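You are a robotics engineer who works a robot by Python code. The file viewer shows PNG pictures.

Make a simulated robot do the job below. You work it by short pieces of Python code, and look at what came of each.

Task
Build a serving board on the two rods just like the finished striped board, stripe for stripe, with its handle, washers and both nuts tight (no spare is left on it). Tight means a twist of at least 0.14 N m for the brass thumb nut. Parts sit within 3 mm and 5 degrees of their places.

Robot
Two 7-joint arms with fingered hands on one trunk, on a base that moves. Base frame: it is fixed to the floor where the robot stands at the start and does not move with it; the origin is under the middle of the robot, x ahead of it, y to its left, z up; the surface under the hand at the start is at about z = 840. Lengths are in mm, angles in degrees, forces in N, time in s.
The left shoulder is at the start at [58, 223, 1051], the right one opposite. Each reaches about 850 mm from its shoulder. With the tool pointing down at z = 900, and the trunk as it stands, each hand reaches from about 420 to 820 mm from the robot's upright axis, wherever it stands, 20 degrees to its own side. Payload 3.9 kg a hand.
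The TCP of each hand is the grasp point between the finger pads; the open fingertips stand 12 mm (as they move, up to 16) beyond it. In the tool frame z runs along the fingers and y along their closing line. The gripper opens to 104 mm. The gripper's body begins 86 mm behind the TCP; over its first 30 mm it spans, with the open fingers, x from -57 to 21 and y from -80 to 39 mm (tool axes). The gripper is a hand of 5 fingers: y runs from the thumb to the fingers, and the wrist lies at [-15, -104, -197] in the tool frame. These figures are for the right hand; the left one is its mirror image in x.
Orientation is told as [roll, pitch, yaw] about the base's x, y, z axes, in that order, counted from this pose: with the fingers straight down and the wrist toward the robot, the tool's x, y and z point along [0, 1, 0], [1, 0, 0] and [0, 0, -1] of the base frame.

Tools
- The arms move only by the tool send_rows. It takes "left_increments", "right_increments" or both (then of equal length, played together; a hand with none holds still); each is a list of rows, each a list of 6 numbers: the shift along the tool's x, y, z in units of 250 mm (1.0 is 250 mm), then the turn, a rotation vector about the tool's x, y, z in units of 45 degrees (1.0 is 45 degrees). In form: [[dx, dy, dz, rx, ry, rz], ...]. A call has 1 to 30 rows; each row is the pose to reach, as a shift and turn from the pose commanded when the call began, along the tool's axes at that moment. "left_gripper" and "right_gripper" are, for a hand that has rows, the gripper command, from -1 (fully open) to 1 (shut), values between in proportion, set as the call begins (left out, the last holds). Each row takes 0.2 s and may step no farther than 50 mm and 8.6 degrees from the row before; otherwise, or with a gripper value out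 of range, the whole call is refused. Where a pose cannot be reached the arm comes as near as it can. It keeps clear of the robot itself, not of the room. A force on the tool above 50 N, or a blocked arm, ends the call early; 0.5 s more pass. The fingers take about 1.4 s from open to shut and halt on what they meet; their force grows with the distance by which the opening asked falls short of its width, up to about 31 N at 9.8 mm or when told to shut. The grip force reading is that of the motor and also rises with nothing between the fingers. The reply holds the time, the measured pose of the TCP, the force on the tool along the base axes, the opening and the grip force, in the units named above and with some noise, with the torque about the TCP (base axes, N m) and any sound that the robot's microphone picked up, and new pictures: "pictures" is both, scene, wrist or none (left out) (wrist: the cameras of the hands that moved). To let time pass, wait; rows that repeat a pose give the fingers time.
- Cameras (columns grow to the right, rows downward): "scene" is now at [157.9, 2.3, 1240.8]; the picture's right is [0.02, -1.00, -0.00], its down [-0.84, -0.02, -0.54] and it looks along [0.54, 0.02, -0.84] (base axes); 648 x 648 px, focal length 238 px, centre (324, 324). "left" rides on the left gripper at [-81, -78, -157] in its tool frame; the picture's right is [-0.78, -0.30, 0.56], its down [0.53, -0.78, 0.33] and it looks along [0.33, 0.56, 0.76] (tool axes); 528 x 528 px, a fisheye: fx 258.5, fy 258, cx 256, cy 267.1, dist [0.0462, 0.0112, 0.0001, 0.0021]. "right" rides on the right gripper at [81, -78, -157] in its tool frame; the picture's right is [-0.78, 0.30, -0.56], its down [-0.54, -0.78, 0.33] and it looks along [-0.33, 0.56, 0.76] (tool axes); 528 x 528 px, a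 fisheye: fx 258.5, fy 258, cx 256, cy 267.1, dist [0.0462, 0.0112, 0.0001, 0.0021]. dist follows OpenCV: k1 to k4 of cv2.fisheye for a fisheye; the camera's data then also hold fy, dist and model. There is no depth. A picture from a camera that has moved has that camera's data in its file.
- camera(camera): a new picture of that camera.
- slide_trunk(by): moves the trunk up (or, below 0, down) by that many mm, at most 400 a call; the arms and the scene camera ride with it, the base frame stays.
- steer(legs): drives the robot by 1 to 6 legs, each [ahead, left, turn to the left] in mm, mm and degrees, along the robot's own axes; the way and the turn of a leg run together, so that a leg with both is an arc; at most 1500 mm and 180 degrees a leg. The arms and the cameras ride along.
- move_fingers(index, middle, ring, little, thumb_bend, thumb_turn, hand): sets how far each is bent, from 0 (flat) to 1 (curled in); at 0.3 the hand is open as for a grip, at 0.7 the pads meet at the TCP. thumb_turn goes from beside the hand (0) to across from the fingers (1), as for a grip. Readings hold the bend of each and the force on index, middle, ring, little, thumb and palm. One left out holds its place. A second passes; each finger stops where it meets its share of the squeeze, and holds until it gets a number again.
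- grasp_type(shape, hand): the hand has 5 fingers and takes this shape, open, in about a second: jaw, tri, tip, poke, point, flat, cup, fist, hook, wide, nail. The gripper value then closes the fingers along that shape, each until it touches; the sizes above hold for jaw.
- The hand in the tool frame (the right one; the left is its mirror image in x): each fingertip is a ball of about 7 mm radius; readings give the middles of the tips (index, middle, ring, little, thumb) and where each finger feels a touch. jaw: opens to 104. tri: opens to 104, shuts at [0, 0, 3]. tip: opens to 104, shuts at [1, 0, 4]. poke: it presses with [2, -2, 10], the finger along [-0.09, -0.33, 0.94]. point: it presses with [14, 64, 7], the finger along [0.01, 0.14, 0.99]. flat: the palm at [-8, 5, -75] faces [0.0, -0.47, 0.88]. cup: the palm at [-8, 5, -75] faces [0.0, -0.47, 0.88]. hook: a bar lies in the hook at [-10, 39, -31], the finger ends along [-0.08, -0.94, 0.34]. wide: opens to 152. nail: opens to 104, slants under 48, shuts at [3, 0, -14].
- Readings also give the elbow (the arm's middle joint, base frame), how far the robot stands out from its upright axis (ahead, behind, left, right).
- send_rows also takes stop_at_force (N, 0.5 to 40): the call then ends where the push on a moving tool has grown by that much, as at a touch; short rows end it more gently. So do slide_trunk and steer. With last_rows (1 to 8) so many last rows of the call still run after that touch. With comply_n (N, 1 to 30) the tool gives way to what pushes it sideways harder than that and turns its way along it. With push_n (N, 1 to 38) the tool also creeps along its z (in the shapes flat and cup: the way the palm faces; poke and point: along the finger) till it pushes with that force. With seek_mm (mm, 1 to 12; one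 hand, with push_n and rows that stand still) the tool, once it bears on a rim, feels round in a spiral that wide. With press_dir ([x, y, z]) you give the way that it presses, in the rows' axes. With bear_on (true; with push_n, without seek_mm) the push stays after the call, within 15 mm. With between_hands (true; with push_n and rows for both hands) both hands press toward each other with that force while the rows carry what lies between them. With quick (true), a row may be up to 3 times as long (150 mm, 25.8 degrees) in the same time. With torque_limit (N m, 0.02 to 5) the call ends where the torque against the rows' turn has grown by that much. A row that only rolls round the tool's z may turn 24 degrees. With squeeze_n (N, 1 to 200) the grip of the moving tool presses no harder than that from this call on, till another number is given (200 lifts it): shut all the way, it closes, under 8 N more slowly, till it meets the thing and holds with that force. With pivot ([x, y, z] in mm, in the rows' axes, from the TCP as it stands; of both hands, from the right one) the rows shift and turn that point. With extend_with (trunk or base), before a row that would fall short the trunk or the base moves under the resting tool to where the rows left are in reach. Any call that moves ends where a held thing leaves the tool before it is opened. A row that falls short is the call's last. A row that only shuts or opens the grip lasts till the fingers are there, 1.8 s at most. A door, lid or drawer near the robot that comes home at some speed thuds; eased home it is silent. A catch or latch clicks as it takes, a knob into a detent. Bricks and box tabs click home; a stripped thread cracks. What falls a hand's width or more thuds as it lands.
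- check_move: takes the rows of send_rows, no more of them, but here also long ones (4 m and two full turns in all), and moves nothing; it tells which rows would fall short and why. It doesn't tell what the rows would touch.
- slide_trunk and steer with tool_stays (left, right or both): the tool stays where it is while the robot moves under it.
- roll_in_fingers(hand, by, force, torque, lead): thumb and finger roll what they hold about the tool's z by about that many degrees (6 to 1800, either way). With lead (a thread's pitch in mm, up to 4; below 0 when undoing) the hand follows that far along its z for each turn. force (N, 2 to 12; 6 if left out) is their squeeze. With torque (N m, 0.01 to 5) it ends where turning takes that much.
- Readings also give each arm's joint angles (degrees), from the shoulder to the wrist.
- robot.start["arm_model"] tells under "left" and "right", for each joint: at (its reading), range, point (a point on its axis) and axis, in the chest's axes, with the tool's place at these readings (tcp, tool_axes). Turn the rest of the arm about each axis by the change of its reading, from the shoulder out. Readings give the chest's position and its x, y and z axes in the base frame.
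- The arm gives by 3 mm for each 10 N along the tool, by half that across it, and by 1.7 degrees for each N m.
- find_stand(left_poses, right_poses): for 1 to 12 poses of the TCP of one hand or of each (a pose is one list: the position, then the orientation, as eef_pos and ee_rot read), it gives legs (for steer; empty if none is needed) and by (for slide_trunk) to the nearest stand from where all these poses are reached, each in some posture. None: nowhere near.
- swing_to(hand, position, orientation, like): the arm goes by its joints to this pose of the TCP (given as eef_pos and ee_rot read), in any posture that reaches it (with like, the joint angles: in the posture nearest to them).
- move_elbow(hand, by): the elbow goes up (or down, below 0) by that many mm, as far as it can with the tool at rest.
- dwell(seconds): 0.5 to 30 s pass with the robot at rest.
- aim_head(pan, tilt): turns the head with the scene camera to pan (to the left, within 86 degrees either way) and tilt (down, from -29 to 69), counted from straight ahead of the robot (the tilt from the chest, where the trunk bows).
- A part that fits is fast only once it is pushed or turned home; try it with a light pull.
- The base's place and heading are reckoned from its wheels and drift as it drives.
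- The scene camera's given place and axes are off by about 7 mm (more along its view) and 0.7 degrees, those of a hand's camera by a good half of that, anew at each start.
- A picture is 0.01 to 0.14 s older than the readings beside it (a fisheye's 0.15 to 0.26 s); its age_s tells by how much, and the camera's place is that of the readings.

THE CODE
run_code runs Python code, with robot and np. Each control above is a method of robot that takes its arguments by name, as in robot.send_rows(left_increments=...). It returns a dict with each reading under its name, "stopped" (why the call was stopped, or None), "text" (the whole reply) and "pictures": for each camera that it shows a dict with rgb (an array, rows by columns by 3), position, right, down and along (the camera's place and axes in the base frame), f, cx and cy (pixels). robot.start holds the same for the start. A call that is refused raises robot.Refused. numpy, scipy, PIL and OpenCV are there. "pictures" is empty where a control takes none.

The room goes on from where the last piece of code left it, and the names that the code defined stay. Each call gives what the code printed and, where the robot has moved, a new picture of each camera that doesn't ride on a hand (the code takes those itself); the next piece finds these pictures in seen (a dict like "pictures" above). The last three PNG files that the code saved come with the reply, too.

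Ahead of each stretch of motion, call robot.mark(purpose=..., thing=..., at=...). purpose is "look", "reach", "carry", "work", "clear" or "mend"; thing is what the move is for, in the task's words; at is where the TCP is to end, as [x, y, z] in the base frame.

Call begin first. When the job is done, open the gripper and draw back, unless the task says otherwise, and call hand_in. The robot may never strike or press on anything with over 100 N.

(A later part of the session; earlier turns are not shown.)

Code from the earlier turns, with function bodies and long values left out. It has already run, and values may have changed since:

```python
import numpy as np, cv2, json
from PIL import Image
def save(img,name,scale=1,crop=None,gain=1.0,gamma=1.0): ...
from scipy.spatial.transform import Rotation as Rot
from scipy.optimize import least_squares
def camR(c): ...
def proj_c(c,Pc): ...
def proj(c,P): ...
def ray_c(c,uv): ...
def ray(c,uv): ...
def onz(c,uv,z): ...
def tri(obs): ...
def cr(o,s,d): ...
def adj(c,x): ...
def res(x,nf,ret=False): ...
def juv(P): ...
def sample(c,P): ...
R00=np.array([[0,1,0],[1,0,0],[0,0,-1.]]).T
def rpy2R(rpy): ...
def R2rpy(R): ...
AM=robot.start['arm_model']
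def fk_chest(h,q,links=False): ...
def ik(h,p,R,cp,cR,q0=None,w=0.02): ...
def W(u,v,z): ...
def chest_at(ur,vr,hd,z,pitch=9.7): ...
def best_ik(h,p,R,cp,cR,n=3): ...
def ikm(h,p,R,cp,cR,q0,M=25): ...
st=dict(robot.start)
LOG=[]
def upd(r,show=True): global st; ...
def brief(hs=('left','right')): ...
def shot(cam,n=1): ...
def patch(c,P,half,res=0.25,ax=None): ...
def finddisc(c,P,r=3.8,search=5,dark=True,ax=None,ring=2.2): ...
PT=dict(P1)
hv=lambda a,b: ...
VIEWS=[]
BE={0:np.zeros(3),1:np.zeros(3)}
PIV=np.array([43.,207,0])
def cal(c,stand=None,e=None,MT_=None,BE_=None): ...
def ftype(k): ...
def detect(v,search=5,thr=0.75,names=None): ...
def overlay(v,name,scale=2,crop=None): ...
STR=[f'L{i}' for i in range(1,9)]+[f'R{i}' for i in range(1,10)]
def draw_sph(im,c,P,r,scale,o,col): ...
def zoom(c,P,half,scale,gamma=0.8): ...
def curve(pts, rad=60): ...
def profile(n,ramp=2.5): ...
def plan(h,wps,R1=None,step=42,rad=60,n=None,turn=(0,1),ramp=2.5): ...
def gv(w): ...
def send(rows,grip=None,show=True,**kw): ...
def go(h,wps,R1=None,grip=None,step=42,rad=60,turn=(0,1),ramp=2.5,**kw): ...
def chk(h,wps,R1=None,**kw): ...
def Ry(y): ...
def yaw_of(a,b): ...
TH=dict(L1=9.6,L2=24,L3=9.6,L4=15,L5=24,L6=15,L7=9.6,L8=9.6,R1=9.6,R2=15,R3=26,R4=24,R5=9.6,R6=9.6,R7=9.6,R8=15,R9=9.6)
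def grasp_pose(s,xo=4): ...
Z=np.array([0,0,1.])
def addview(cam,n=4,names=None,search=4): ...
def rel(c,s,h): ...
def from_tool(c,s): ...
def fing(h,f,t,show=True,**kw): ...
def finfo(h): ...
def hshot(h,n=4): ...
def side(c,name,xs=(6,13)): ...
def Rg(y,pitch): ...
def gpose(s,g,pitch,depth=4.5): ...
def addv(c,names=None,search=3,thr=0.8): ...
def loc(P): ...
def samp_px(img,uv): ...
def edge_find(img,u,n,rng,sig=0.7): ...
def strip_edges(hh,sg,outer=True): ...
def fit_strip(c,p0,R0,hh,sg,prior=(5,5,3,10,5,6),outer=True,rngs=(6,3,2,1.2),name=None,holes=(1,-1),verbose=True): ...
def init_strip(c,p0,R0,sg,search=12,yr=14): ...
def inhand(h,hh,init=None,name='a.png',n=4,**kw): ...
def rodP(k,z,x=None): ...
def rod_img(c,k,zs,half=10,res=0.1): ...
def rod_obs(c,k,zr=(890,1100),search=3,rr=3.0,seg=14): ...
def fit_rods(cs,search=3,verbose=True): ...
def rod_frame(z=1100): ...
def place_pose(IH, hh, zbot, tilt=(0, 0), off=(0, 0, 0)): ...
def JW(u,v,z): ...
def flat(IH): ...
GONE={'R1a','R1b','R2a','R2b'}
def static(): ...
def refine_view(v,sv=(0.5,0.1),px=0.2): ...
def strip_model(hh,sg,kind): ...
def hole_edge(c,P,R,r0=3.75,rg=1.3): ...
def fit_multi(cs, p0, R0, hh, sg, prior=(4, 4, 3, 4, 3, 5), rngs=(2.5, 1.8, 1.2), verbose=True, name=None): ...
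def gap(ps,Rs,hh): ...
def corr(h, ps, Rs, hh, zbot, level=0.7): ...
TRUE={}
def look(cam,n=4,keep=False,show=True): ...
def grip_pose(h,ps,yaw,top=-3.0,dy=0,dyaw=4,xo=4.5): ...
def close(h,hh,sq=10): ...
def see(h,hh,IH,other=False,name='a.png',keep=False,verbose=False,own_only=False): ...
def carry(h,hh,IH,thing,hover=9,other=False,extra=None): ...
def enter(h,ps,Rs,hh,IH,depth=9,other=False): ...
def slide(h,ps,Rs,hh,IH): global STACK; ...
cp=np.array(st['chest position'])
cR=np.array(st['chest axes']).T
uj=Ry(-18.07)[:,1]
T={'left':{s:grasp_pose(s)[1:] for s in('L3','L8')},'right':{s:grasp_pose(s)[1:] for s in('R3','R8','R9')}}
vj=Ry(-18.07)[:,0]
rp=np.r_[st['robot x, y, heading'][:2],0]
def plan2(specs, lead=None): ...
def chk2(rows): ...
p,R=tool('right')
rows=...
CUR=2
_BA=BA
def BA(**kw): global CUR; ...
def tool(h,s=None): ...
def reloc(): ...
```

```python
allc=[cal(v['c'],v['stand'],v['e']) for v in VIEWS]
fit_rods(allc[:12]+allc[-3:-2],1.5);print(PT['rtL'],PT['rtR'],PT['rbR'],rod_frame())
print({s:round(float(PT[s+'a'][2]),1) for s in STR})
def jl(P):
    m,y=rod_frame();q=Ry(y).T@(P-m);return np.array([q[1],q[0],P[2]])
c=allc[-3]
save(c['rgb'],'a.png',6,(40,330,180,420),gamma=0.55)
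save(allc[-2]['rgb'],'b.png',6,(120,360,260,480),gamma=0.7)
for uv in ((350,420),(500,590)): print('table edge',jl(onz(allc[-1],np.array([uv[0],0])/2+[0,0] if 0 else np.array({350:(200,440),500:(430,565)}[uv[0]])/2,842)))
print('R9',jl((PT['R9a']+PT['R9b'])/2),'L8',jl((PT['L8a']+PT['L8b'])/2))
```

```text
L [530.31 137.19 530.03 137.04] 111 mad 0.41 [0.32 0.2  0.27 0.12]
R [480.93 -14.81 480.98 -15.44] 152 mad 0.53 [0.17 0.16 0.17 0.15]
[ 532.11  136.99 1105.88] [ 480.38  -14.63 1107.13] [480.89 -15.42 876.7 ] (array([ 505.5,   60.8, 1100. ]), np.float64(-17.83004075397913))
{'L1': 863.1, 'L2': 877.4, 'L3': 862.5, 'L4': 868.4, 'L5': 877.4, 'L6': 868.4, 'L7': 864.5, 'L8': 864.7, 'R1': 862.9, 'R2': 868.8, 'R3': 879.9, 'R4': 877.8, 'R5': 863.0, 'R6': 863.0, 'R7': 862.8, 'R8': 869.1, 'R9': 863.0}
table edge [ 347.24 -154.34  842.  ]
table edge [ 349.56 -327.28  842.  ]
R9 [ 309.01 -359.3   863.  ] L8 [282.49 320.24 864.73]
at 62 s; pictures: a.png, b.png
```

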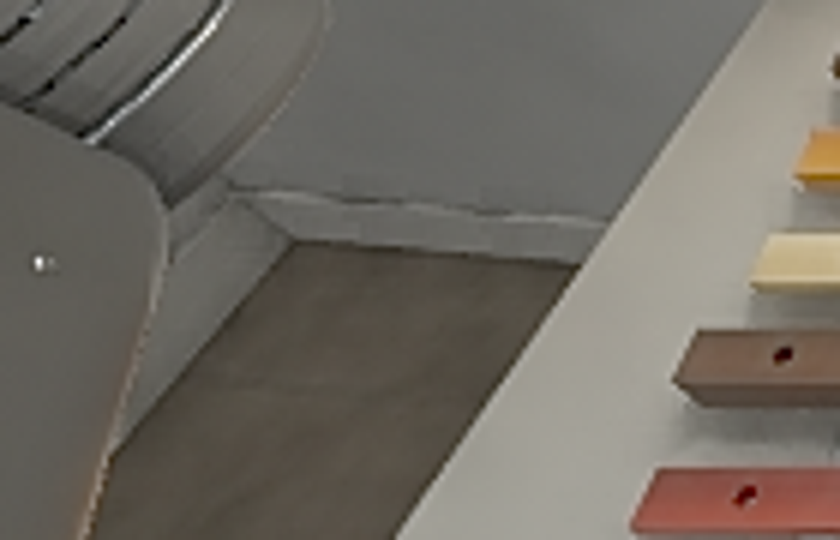

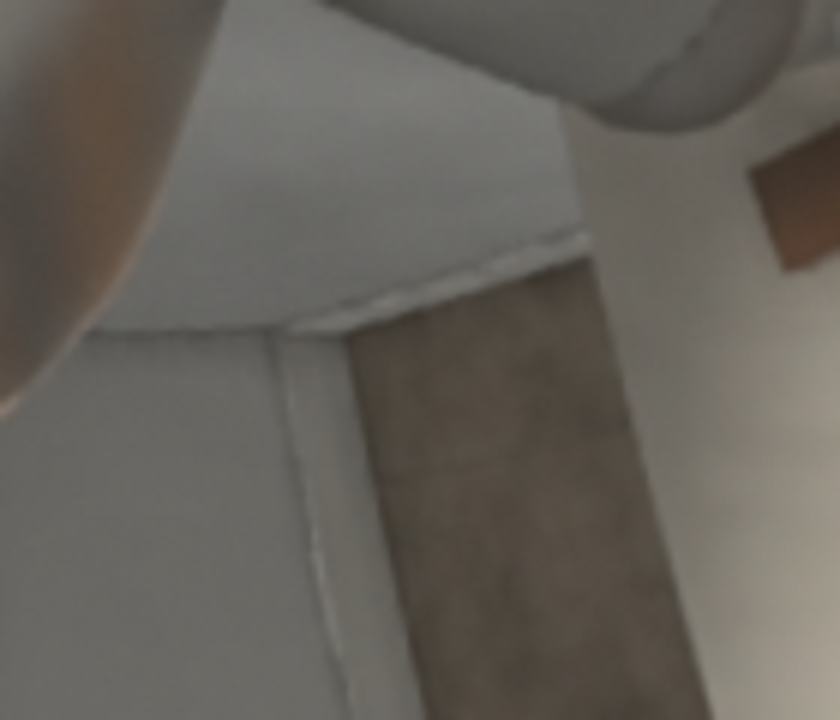

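```python
for uv in ((296,239),(578,266)): print('scene',jl(onz(allc[-3],np.array([40,330])+np.array(uv)/6,0)))
for uv in ((346,336),(592,257)): print('left',jl(onz(allc[-2],np.array([120,360])+np.array(uv)/6,0)))
for k in ('L8b','L7b','L7a','L6b','L8a'):
    print(k,[(v['c']['cam'][0],(proj(c,PT[k])[0]-v['obs'][k]).round(2).tolist()) for v,c in zip(VIEWS,allc) if k in v['obs']])
c=allc[-2]
for s in ('L7','L8','L6'):
    a,b=PT[s+'a'],PT[s+'b'];Rr=Ry(yaw_of(a,b))
    uv,sc=finddisc(c,b,search=3);print(s,onz(c,uv,863)-b)
    ps,Rs=fit_multi([(c,'other'),(allc[-3],'scene')],(a+b)/2,Rr,TH[s],-1,prior=(4,4,3,1,.2,3),name='a.png' if s=='L8' else None);print(ps,R2rpy(Rs))
```

```text
scene [ 369.96 1621.25    0.  ]
scene [ 367.02 1285.9     0.  ]
left [ 364.74 1616.36    0.  ]
left [ 365.99 1246.42    0.  ]
L8b [('s', [-0.09, 0.16]), ('l', [-0.04, 0.16]), ('r', [0.21, 0.03]), ('s', [0.07, -0.11]), ('l', [0.0, -0.02]), ('r', [0.07, -0.14]), ('s', [-0.08, 0.34]), ('l', [0.13, -0.11]), ('r', [0.01, -0.07]), ('s', [-0.09, 0.32]), ('l', [0.08, 0.02]), ('r', [0.13, 0.01]), ('s', [-0.07, -0.08]), ('l', [0.09, -0.08]), ('r', [0.08, -0.1]), ('s', [-0.04, -0.02]), ('s', [0.01, -0.05]), ('l', [0.01, 0.11])]
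L7b [('s', [-0.08, 0.04]), ('l', [0.1, 0.09]), ('r', [0.05, -0.05]), ('s', [0.07, -0.15]), ('l', [0.07, -0.05]), ('r', [0.13, -0.15]), ('s', [0.09, 0.01]), ('l', [0.03, 0.07]), ('r', [0.07, -0.0]), ('s', [-0.12, 0.02]), ('l', [0.17, 0.37]), ('r', [-0.05, 0.12]), ('s', [0.12, 0.03]), ('l', [-0.11, 0.08]), ('r', [0.07, -0.13]), ('s', [0.16, -0.13]), ('r', [0.05, 0.02]), ('s', [-0.12, 0.04]), ('s', [-0.21, 0.02]), ('l', [-0.08, 0.03])]
L7a [('s', [0.07, 0.05]), ('l', [0.11, -0.0]), ('r', [-0.16, -0.1]), ('s', [-0.02, 0.16]), ('l', [0.03, 0.18]), ('r', [-0.12, 0.01]), ('s', [-0.01, -0.14]), ('l', [0.05, 0.0]), ('s', [-0.15, -0.04]), ('l', [-0.17, -0.02]), ('r', [-0.16, -0.02]), ('s', [0.22, -0.03]), ('l', [-0.06, -0.0]), ('r', [0.22, -0.08]), ('s', [-0.24, -0.03]), ('r', [-0.19, 0.0]), ('s', [-0.1, -0.01]), ('s', [0.37, 0.01]), ('l', [0.26, -0.23])]
L6b [('s', [0.01, 0.04]), ('l', [0.06, 0.01]), ('r', [0.07, 0.01]), ('s', [-0.08, 0.05]), ('l', [0.07, 0.05]), ('r', [0.04, 0.03]), ('s', [0.04, -0.1]), ('l', [0.07, 0.03]), ('r', [0.08, -0.11]), ('s', [-0.07, -0.03]), ('l', [0.06, 0.13]), ('r', [0.04, 0.01]), ('s', [0.03, 0.03]), ('l', [0.04, 0.07]), ('r', [-0.0, -0.06]), ('s', [0.05, -0.03]), ('r', [-0.01, 0.06]), ('s', [-0.04, 0.03]), ('s', [0.07, -0.11]), ('l', [-0.03, 0.0])]
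L8a [('s', [0.04, -0.16]), ('l', [0.08, 0.11]), ('r', [-0.02, -0.09]), ('s', [0.21, -0.24]), ('l', [0.14, -0.03]), ('r', [-0.01, -0.15]), ('s', [0.02, -0.11]), ('l', [0.13, 0.05]), ('r', [0.01, -0.09]), ('s', [0.12, -0.08]), ('l', [-0.07, 0.14]), ('r', [-0.03, -0.17]), ('s', [-0.04, 0.3]), ('l', [0.05, 0.0]), ('s', [-0.08, 0.09]), ('r', [-0.01, 0.01]), ('s', [0.02, 0.25]), ('s', [0.01, -0.03])]
L7 [ 0.24 -0.2  -1.45]
  fit [-0.1  -0.36 -0.25  0.13  0.06 -0.22] sd [0.14 0.33 0.57 0.96 0.18 0.19]
     other bias [-0.    0.06  1.4 ] mad 0.07 holes [-0.02  0.02]
     scene bias [ 0.06  0.39 -0.08] mad 0.12 holes [-0.19 -0.01  0.27  0.07]
[822.16 290.34 864.71] [  0.06   0.13 -12.55]
L8 [ 0.75 -0.29 -1.74]
  fit [ 0.01  0.7   0.79 -0.02 -0.01 -0.04] sd [0.15 0.37 0.54 0.93 0.17 0.19]
     other bias [-0.06  0.06 -0.01] mad 0.05 holes [-0.05  0.02]
     scene bias [ 0.18  0.08 -0.01] mad 0.04 holes [ 0.08 -0.02  0.12  0.02]
[873.17 279.01 863.94] [ -0.01  -0.02 -12.49]
L6 [-0.99  0.   -5.47]
  fit [ 0.11  0.19  0.39 -0.01  0.01  0.16] sd [0.16 0.18 0.34 0.96 0.14 0.12]
     other bias [-0.02 -0.   -0.  ] mad 0.03 holes [-0.16 -0.03]
     scene bias [ 0.07  0.12 -0.01] mad 0.05 holes [ 0.07  0.   -0.07 -0.05]
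[720.71 313.02 868.06] [  0.01  -0.01 -12.66]
at 62 s; pictures: a.png
```

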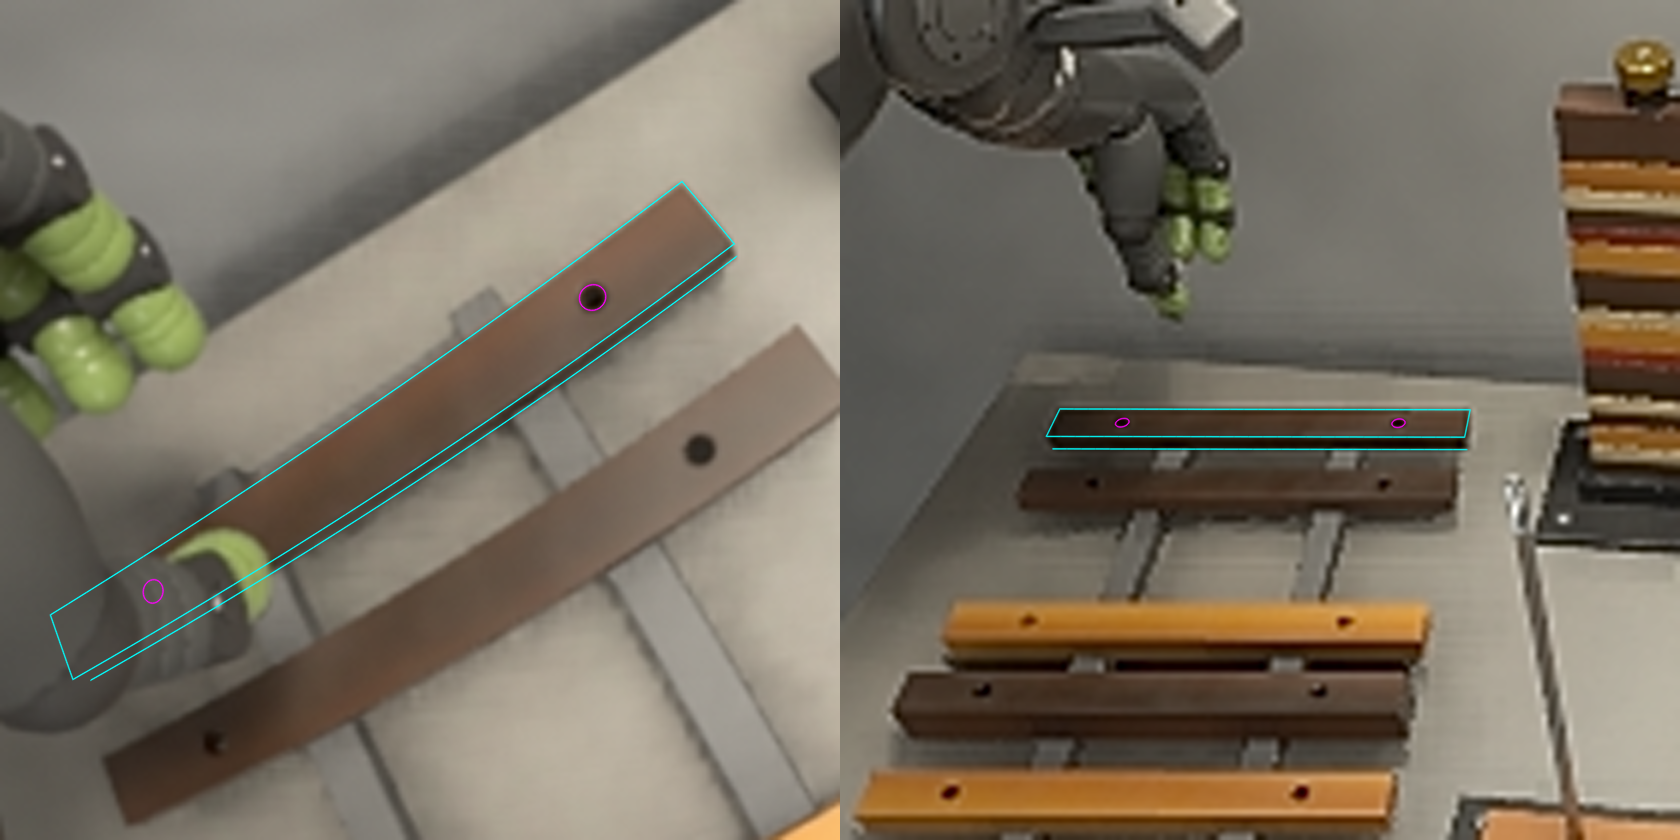

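```python
ZT=1106.5;STACK=900.1;TH.update(L7=10.5,L8=10.5)
def spose(s):
    a,b=PT[s+'a'],PT[s+'b'];return (a+b)/2,yaw_of(a,b)
def descend(h,s,thing,top=-3.0,dy=0,dyaw=4,via=None,guard=False,grip=None):
    ps,y=spose(s);tg,Rt=grip_pose(h,ps,y,top,dy,dyaw)
    look(h,show=False);p,R=tool(h)
    wps=(via or [])+[tg+min(45,(p[2]-tg[2])*.7)*Z,tg]
    robot.mark(purpose='reach',thing=thing,at=tg.round(1).tolist())
    t=chk(h,wps,Rt,rad=25,turn=(0,.6))
    if not t.startswith('every'): print(t);return None
    kw=dict(stop_at_force=3) if guard else {}
    rows=plan(h,wps,Rt,step=9 if guard else 22,rad=25,turn=(0,.6))
    r=send({h:rows+([] if guard else [rows[-1]])},{h:grip},**kw);finfo(h)
    c=look(h);p,R=tool(h);e=Rt.T@(p-tg);print('  off target (x,y,z tool)',e,np.degrees(Rot.from_matrix(Rt.T@R).as_rotvec()))
    return e,tg,Rt
def grab(h,s,e,sq=10):
    GONE.update({s+'a',s+'b'})
    sg=1 if h=='right' else -1;ps,y=spose(s);p,R=tool(h);t=R.T@(ps-p)
    r=send({h:[[0]*6]},{h:1},squeeze_n=sq);finfo(h)
    return see(h,TH[s],(np.array([t[0],0,t[2]]),R.T@Ry(y)),own_only=True)
e,tg,Rt=descend('left','L8','thin dark strip (stripe 3)',top=-3.2)
if abs(e[2])<1.6 and abs(e[1])<3 and abs(st['left_wrist_force'][2])<1.8: ps,Rs,IH=grab('left','L8',e)
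```

```text
t 63.9 stopped: None chest [96.2, 168.6, 1204.6]
  left [871.4, 273.0, 860.5] [-0.1, -0.2, -16.6] F [0.0, 0.3, -0.5] T [0.02, 0.0, -0.02] w 31.7 g 0.1 q [69.3, 26.0, -64.8, 39.8, 59.2, -47.4, 11.4]
  >> ["left joints allow a turn about the tool's z of: [20.0, -50.0]"]
  bend [0.58, 0.57, 0.58, 0.58, 0.58, 1.0] ff [0.0, 0.0, 0.0, 0.0, 0.0, 0.0] 
  tips [[-6.0, 22.7, 3.5], [11.0, 23.3, 4.5], [26.9, 23.6, -0.6], [42.9, 26.2, -11.9], [-0.4, -24.1, 2.9]] 
  touch None jaw
   left 2 rms 0.00 [0. 0. 0. 0. 0. 0.]
  off target (x,y,z tool) [-1.71  0.71  1.03] [-0.2  -0.1   0.07]
t 65.1 stopped: None chest [95.9, 168.8, 1204.6]
  left [871.3, 273.5, 861.0] [0.0, -0.2, -16.6] F [-0.2, -0.3, 0.7] T [0.01, -0.01, 0.02] w 17.4 g 9.8 q [69.4, 26.1, -64.9, 39.9, 59.2, -47.5, 11.5]
  >> ["left joints allow a turn about the tool's z of: [20.0, -50.0]"]
  bend [0.63, 0.64, 0.66, 0.69, 0.61, 1.0] ff [5.7, 0.8, 1.8, 0.0, 8.6, 0.0] 
  tips [[-5.8, 15.2, 5.4], [10.7, 15.3, 4.5], [28.0, 12.1, 1.2], [43.4, 12.1, -11.9], [-0.3, -19.5, 3.3]] 
  touch [[-6.4, 10.0, 5.1], [10.8, 8.9, 4.3], [27.5, 6.8, 1.5], None, [0.1, -15.1, 3.1]] jaw
   left 2 rms 0.00 [0. 0. 0. 0. 0. 0.]
  strip [870.21 279.12 862.73] [  0.02  -0.4  -11.35] gap(v,u,z) L,R [ 318.92  271.39 -254.25  320.13  289.43 -254.3 ] 
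  in hand [ 5.07 -2.65 -1.74] [-0.2   0.05 -5.25]
at 65 s; pictures: scene, a.png
```

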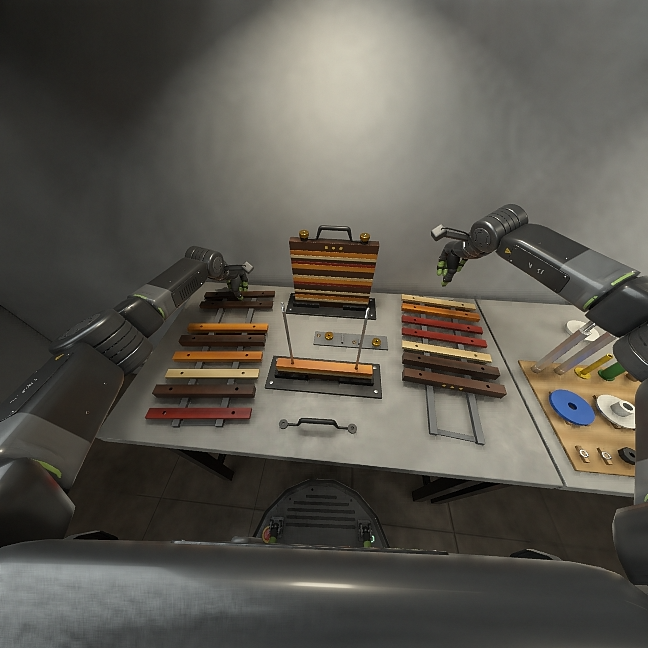

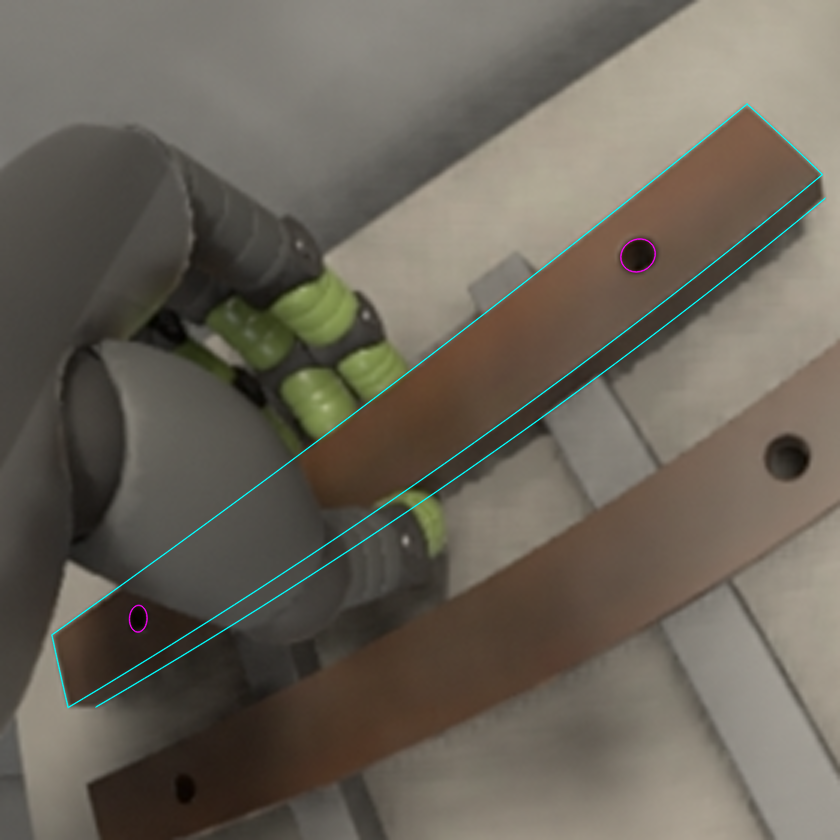

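```python
TH.update(L7=9.7,L8=9.7)
ps,Rs,IH=carry('left',9.7,IH,'thin dark strip (stripe 3)')
```

```text
t 69.4 stopped: None chest [95.5, 170.2, 1202.7]
  left [504.2, 54.6, 1123.2] [0.0, 0.3, -23.0] F [-0.4, -0.1, -0.5] T [-0.03, -0.02, 0.02] w 16.2 g 9.8 q [99.6, 19.6, -75.0, 115.7, 67.7, -100.1, 82.6]
  >> ["left joints allow a turn about the tool's z of: [220.0, -130.0]"]
  bend [0.63, 0.65, 0.67, 0.69, 0.61, 1.0] ff [6.1, 1.4, 2.6, 0.1, 10.2, 0.1] 
  tips [[-5.8, 15.2, 5.4], [10.9, 14.0, 3.9], [27.8, 11.0, 0.2], [43.4, 12.1, -11.9], [-0.3, -19.5, 3.3]] 
  touch [[-7.1, 10.3, 3.8], [9.8, 9.1, 4.3], [25.8, 6.6, 0.5], None, [-0.2, -13.7, 2.5]] jaw
   left 25 rms 0.09 [-0.26 -1.37 -0.76 -0.2  -0.14  0.09]
   scene 32 rms 0.09 [ 0.37 -0.03  0.05  0.01 -0.   -0.02]
  fit [ 0.08 -0.41 -0.44  2.01  0.54 -0.12] sd [0.11 0.17 0.29 1.22 0.15 0.09]
     own bias [ 0.19  0.05 -0.03] mad 0.10 holes [-0.1  -0.03 -0.27  0.05]
     scene bias [ 0.19  0.28 -0.09] mad 0.16 holes [ 0.02  0.01 -0.18 -0.08]
  strip [ 504.07   60.61 1126.74] [  0.84   2.18 -16.02] gap(v,u,z) L,R [-0.62 -4.15 11.72 -0.34  0.8   9.38] 
  in hand [ 5.6  -2.81 -2.18] [ 1.84  0.46 -6.87]
at 69 s; pictures: scene, a.png
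```

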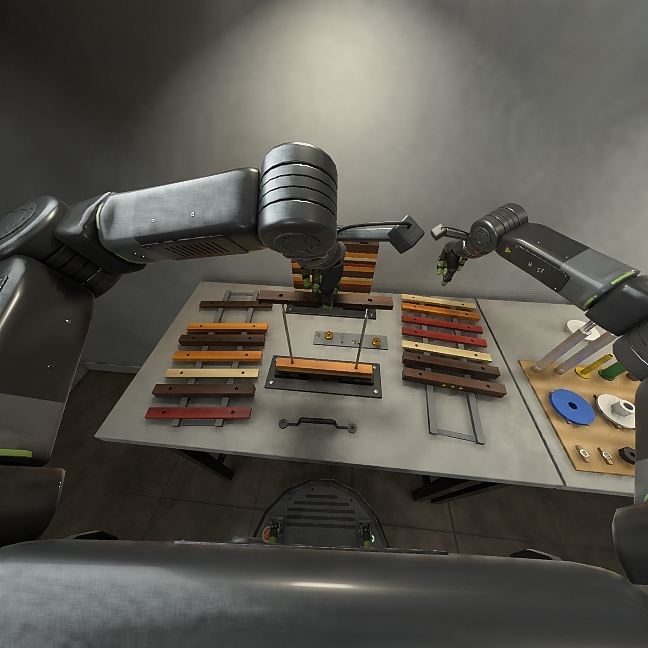

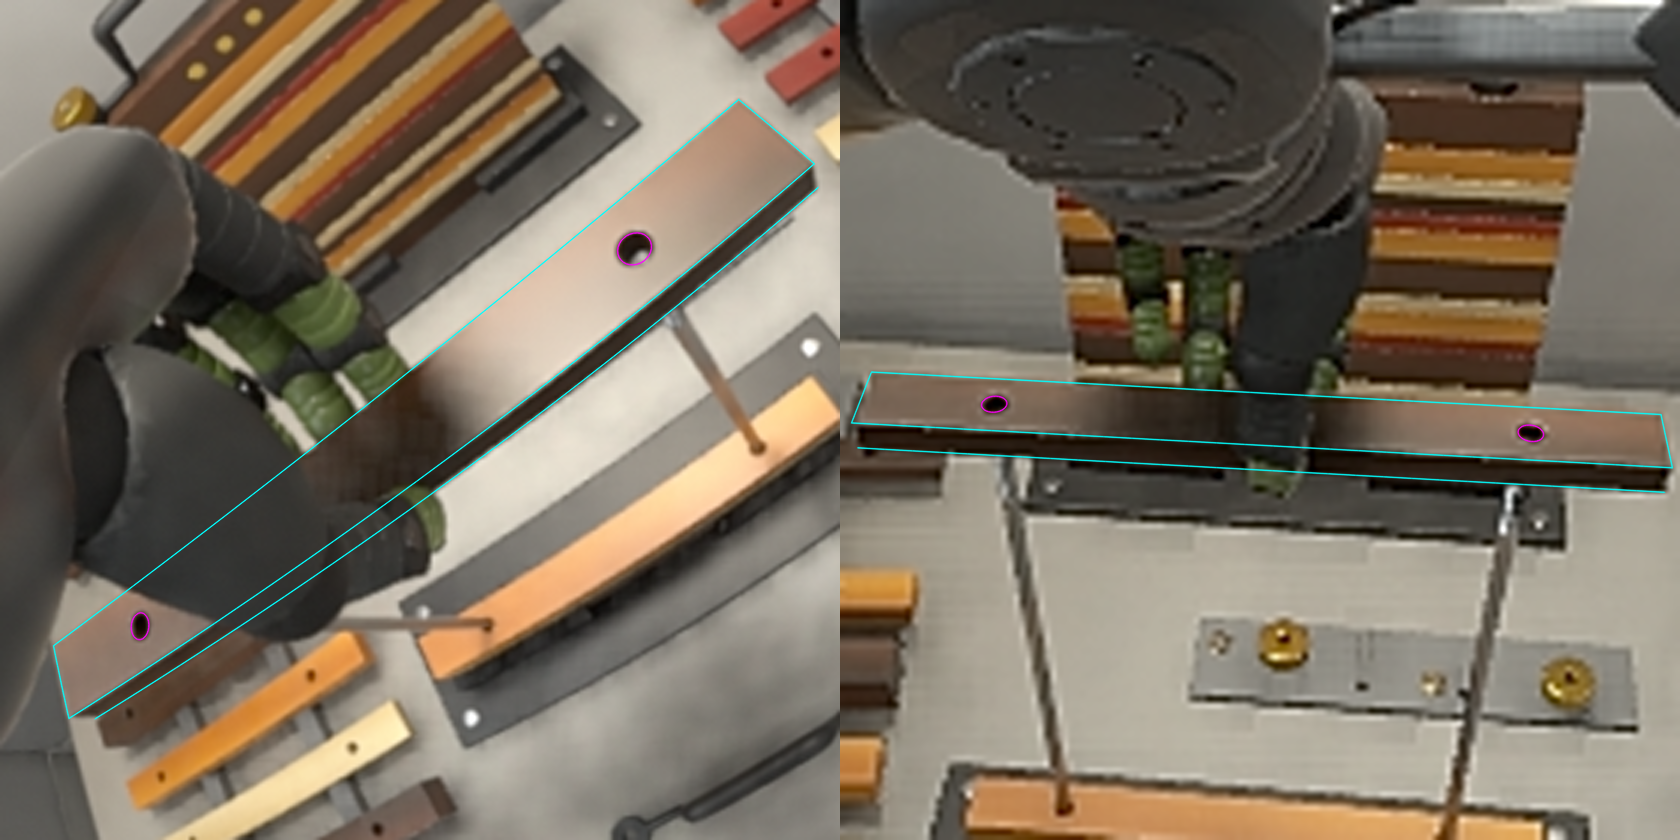

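```python
for v in VIEWS[-2:]:
    c=cal(v['c'],v['stand'],v['e'])
    for k in 'LR': o=rod_obs(c,k,search=2);print(c['cam'],k,np.median([q[5] for q in o]).round(2),[round(float(q[5]),1) for q in o[-6:]])
ps,Rs,IH=enter('left',ps,Rs,9.7,IH,depth=10)
```

```text
left L -0.1 [1.0, -0.1, 0.1, -0.3, -0.3, -1.4]
left R -0.4 [-0.4, -0.4, -0.5, -0.5, -0.6, -0.4]
scene L -0.5 [-0.4, -0.5, -0.5, -0.5, -0.6, -0.6]
scene R -0.4 [-0.6, -0.5, -0.5, -0.5, 0.1, 1.4]
t 70.8 stopped: None chest [95.0, 169.8, 1202.7]
  left [507.8, 55.2, 1104.2] [-0.4, -0.7, -24.5] F [-0.4, -0.2, 1.8] T [0.06, -0.03, -0.01] w 16.2 g 10.3 q [97.1, 21.1, -76.4, 117.8, 64.2, -97.5, 82.2]
  >> ["left joints allow a turn about the tool's z of: [220.0, -130.0]"]
   left 30 rms 0.14 [-0.09 -1.7  -2.23 -0.05 -0.03  0.01]
  strip [ 492.9    59.07 1111.94] [ 0.82  1.53 -8.34] gap(v,u,z) L,R [ -6.59 -24.91  -3.11  -4.2    1.4   -5.4 ] 
  in hand [ -1.27 -15.09  -5.55] [  2.26   1.05 -16.13]
at 71 s; pictures: scene, a.png
```

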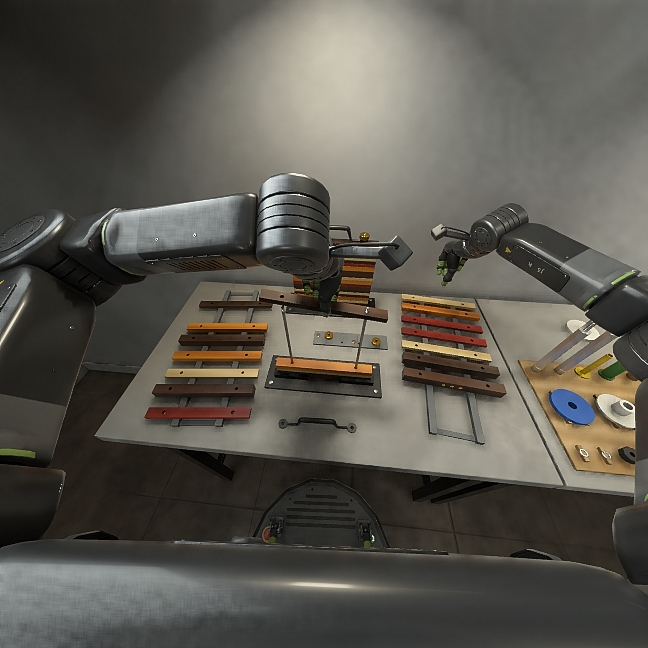

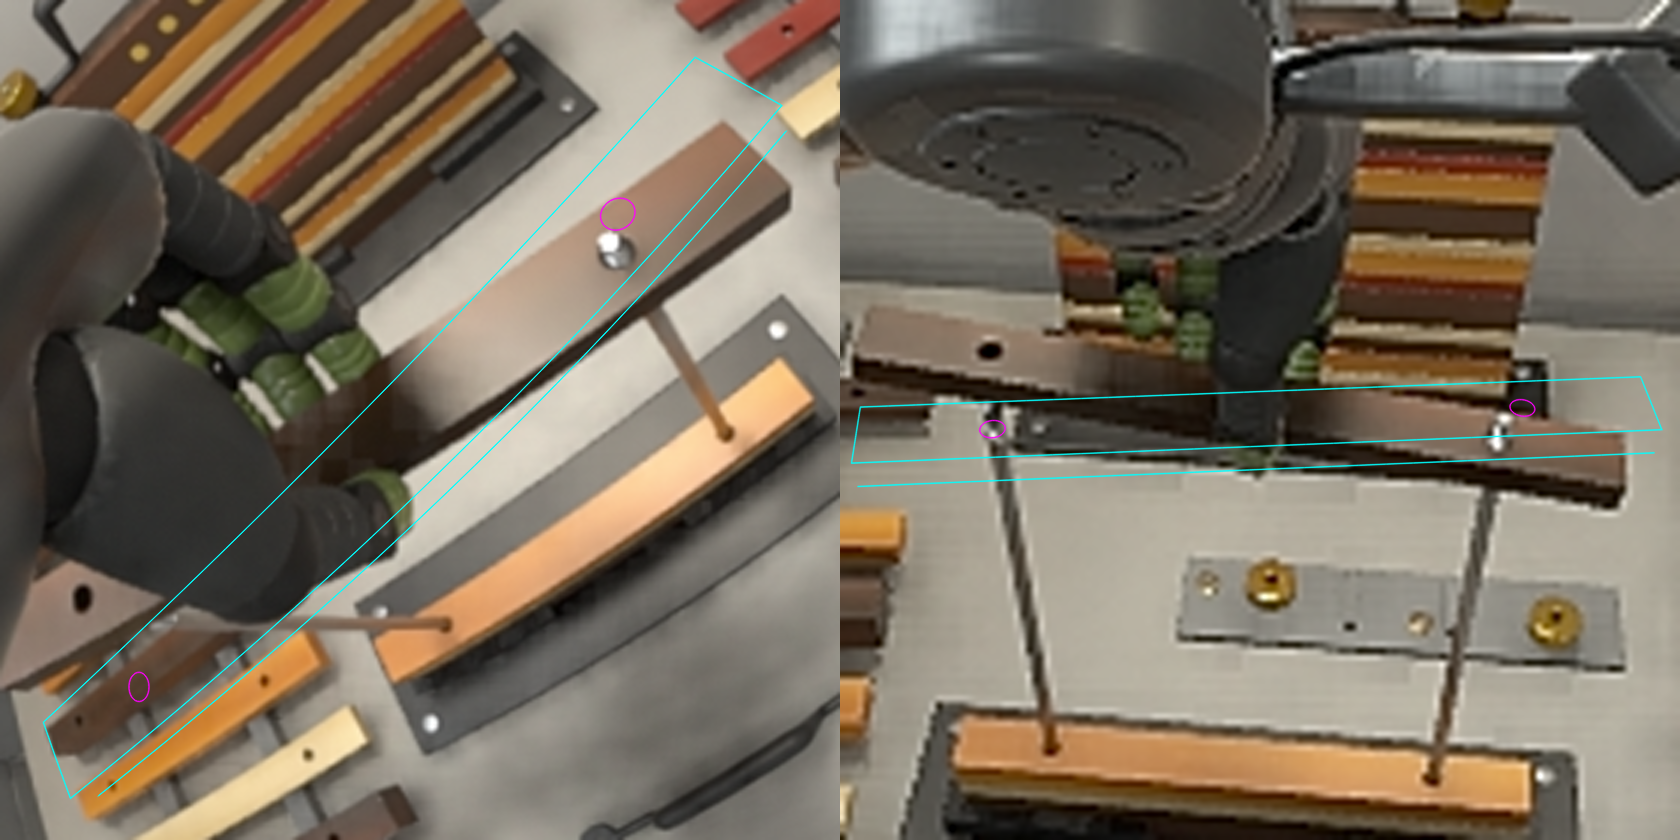

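```python
cL_=look('left');cS_=look('scene')
m,y=rod_frame()
best=[]
R0_=Rot.from_euler('xyz',[6,0,y],degrees=True).as_matrix()@R00
p0=np.r_[m[:2],ZT+9.7-8]
ps,Rs=fit_multi([(cL_,'own'),(cS_,'scene')],p0,R0_,9.7,-1,name='a.png',rngs=(4,2.5,1.8,1.2),prior=(3,3,3,4,3,3))
print(ps,R2rpy(Rs),gap(ps,Rs,9.7));finfo('left')
p,R=tool('left');print(R.T@(ps-p),np.degrees(Rot.from_matrix(R.T@Rs).as_rotvec()))
```

```text
left 30 rms 0.14 [-0.09 -1.7  -2.24 -0.05 -0.03  0.01]
   scene 33 rms 0.10 [ 0.2   0.02  0.07  0.    0.01 -0.01]
  fit [-0.93  1.85 -0.4  -0.99  1.72  0.51] sd [0.3  0.19 0.29 1.95 0.23 0.13]
     own bias [ 0.48  0.02 -0.8 ] mad 0.09 holes [0.05 0.02]
     scene bias [-0.05  0.33  0.12] mad 0.17 holes [ 0.32 -0.01]
[ 506.97   59.31 1108.5 ] [  7.72  -0.93 -18.45] [[ -0.47   2.72   3.13]
 [  1.17   1.33 -18.36]]
  bend [0.63, 0.65, 0.67, 0.69, 0.62, 1.0] ff [5.9, 1.6, 3.1, 0.0, 10.6, 0.0] 
  tips [[-6.3, 15.3, 3.9], [10.9, 14.0, 3.9], [26.9, 12.0, 0.6], [43.4, 12.1, -11.9], [0.5, -20.2, 2.9]] 
  touch [[-5.8, 9.4, 4.3], [10.6, 8.7, 4.4], [27.1, 7.0, 0.8], None, [1.6, -13.6, 3.1]] jaw
[ 4.8  -2.41 -1.99] [ 0.14  8.15 -6.03]
at 71 s; pictures: a.png
```

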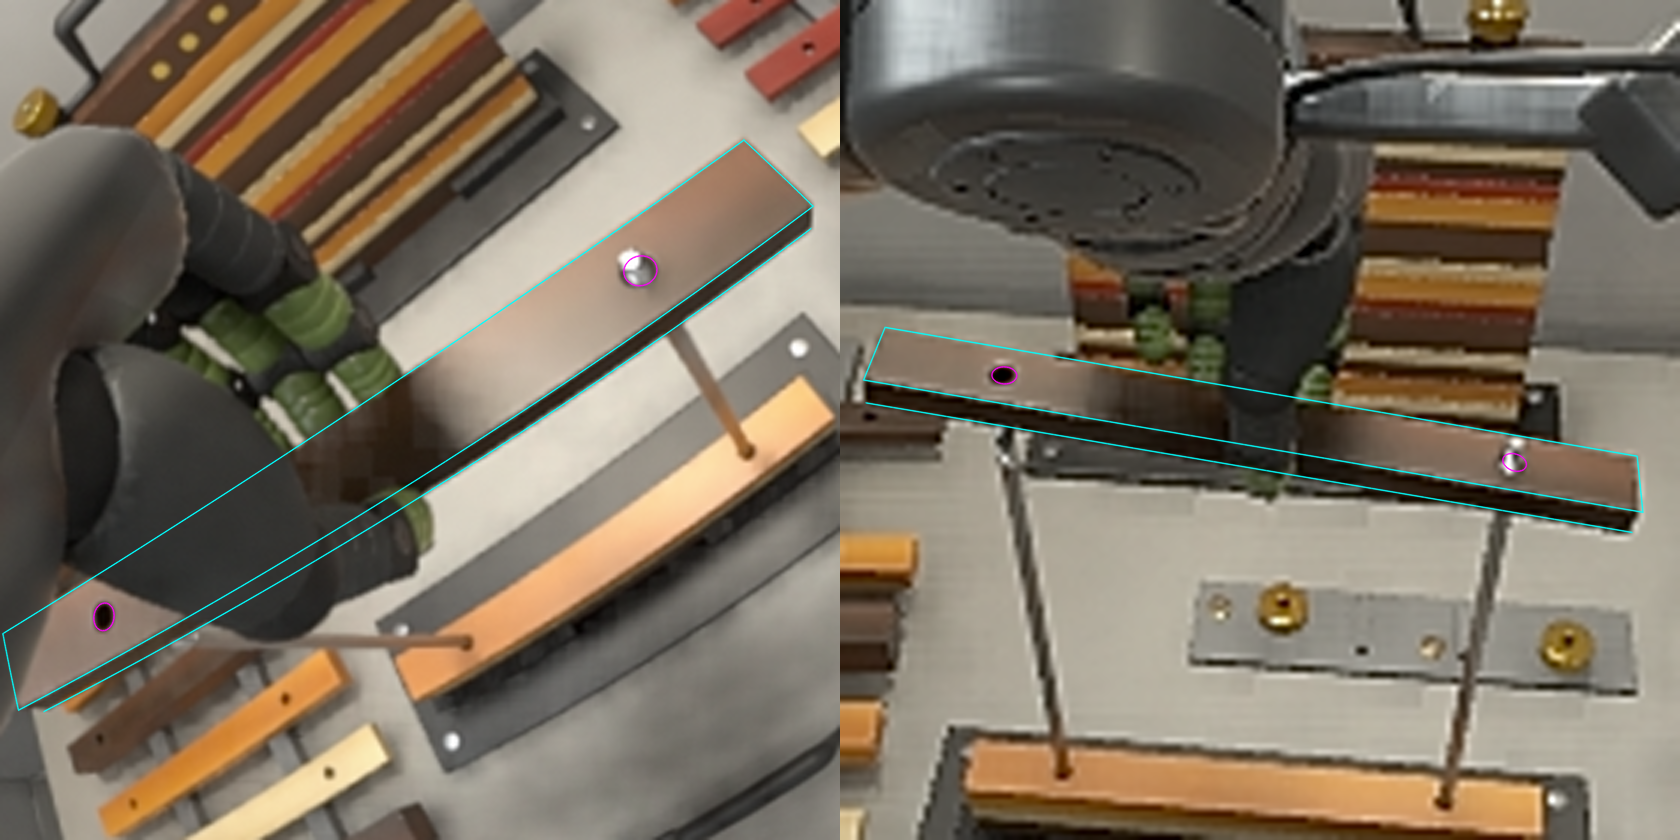

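```python
r=upd(robot.dwell(seconds=0.5),False);brief(['left'])
cL_=look('left');cS_=look('scene')
ps,Rs=fit_multi([(cL_,'own'),(cS_,'scene')],ps,Rs,9.7,-1,name='a.png',rngs=(3,2.5,1.8,1.2),prior=(3,3,3,4,3,3))
print(ps,R2rpy(Rs),gap(ps,Rs,9.7))
p,R=tool('left');IH=(R.T@(ps-p),R.T@Rs);print(IH[0],np.degrees(Rot.from_matrix(R.T@Rs).as_rotvec()))
ims=[]
for c,hf,sc in ((cL_,24,14),(cS_,16,21)):
    im,o=zoom(c,rodP('L',ZT)[0],hf,sc);draw_sph(im,c,rodP('L',ZT)[0],3,sc,o,(255,0,255));draw_sph(im,c,rodP('L',ZT-22)[0],3,sc,o,(255,0,255));ims.append(im)
Image.fromarray(np.hstack(ims)).save('b.png')
```

```text
t 71.3 stopped: None chest [93.7, 168.0, 1203.3]
  left [507.9, 55.2, 1104.2] [-0.4, -0.7, -24.5] F [-0.1, -1.0, 0.3] T [0.05, 0.01, 0.02] w 16.2 g 10.3 q [97.1, 21.1, -76.3, 117.8, 64.3, -97.5, 82.1]
   left 30 rms 0.10 [ 0.25 -1.26 -1.04 -0.07 -0.    0.  ]
   scene 33 rms 0.10 [ 0.19 -0.02  0.02  0.    0.01 -0.01]
  fit [ 0.99  0.11  0.46  0.84 -0.37  0.46] sd [0.23 0.16 0.24 1.52 0.2  0.11]
     own bias [-0.    0.05 -0.02] mad 0.08 holes [-0.05 -0.05]
     scene bias [ 0.07  0.18 -0.03] mad 0.13 holes [-0.01  0.06]
[ 507.42   60.26 1108.17] [  7.36  -0.03 -18.79] [[  0.57   3.35   2.3 ]
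 [  2.09   0.67 -18.19]]
[ 5.48 -2.62 -3.  ] [ 0.96  7.76 -5.62]
at 71 s; pictures: scene, a.png, b.png
```

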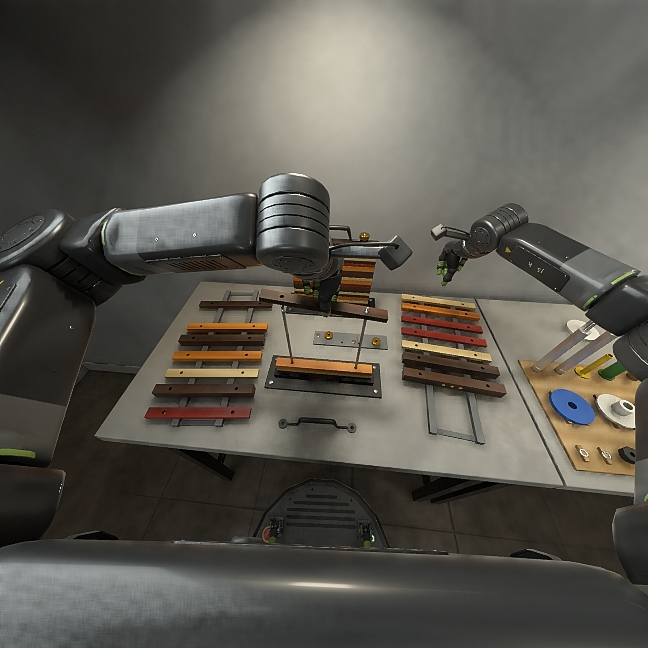

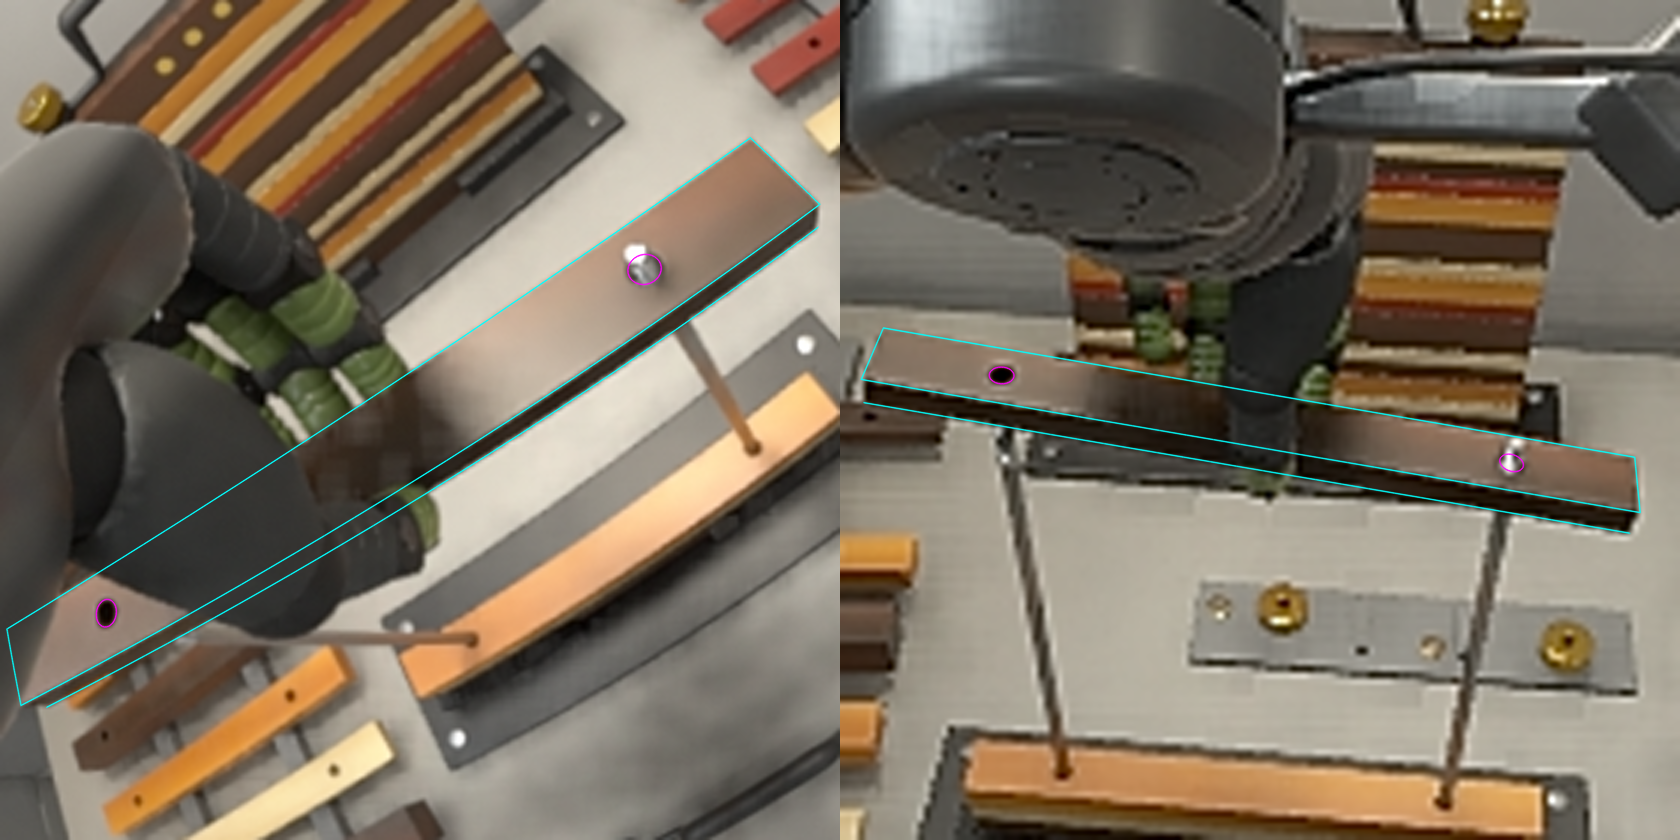

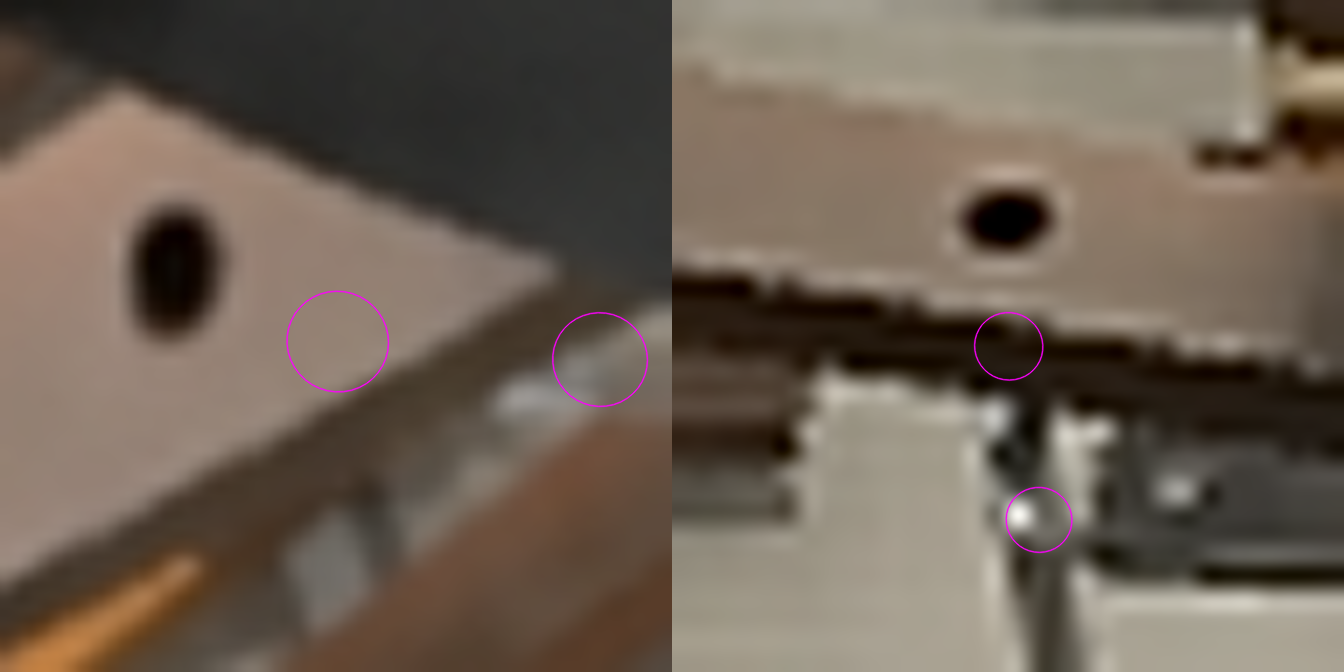

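```python
def move_obj(h,ps,Rs,pt,Rt):
    p,R=tool(h);dR=Rt@Rs.T;return pt+dR@(p-ps),dR@R
m,y=rod_frame();Rt=Rot.from_euler('xyz',[2.0,0,y],degrees=True).as_matrix()@R00
pt=np.r_[rodP('L',ZT)[0][:2],ZT+1.8]+0.4*Ry(y)[:,0]-0.3*Ry(y)[:,1]-Rt@[80,0,9.7]
p1,R1_=move_obj('left',ps,Rs,pt,Rt);print(p1-tool('left')[0],R2rpy(R1_))
robot.mark(purpose='mend',thing='thin dark strip (stripe 3)',at=p1.round(1).tolist())
rows=plan('left',[p1],R1_,n=4,ramp=1.5);r=send({'left':rows+[rows[-1]]*3})
def see(h,hh,IH,other=False,name='a.png',keep=False,verbose=False,own_only=False,init=True):
    sg=1 if h=='right' else -1;cs=[(look(h,keep=keep,show=True),'own')]
    if not own_only: cs.append((look('scene',keep=keep,show=verbose),'scene'))
    if other: cs.append((look('left' if h=='right' else 'right',show=verbose),'other'))
    p,R=tool(h);p0,R0=p+R@IH[0],R@IH[1]
    if init:
        try: p0,R0,sc=init_strip(cs[0][0],p0,R0,sg,search=7,yr=9)
        except Exception as e: print('no init',e)
    ps,Rs=fit_multi(cs,p0,R0,hh,sg,name=name,verbose=verbose,prior=(4,4,0.7,1.5,0.4,5) if own_only else (4,4,2,2.5,2,5),rngs=(2.5,1.8,1.2) if init else (4,2.5,1.8,1.2))
    IH=(R.T@(ps-p),R.T@Rs);print('  strip',ps,R2rpy(Rs),'gap(v,u,z) L,R',gap(ps,Rs,hh).ravel(),'\n  in hand',IH[0],np.degrees(Rot.from_matrix(IH[1]).as_rotvec()))
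    return ps,Rs,IH
ps,Rs,IH=see('left',9.7,IH,init=False,verbose=True)
```

```text
[-2.12  0.58  7.57] [ -5.71  -1.14 -23.41]
t 72.8 stopped: None chest [93.9, 168.4, 1203.3]
  left [506.1, 56.5, 1112.9] [-6.0, -1.1, -23.7] F [0.5, 0.0, 0.1] T [0.09, -0.02, 0.01] w 16.2 g 10.0 q [95.6, 23.8, -73.6, 119.6, 64.5, -95.1, 84.1]
  >> ["left joints allow a turn about the tool's z of: [230.0, -130.0]"]
   left 28 rms 0.08 [ 1.42 -1.61 -0.68 -0.03 -0.06  0.1 ]
   scene 32 rms 0.09 [ 0.36 -0.03 -0.06  0.01  0.   -0.01]
  fit [-0.03  0.13  0.29 -0.41  0.19  0.27] sd [0.2  0.16 0.23 1.3  0.18 0.1 ]
     own bias [-0.    0.09 -0.03] mad 0.08 holes [ 0.02 -0.06]
     scene bias [ 0.05  0.23 -0.02] mad 0.13 holes [ 0.01 -0.11 -0.02 -0.01]
  strip [ 505.73   60.87 1115.57] [  2.01  -0.33 -18.45] gap(v,u,z) L,R [ 0.34  1.1   2.19  0.63 -0.6  -3.43] 
  in hand [ 5.5  -2.49 -2.71] [ 0.57  7.96 -5.32]
at 73 s; pictures: scene, a.png
```

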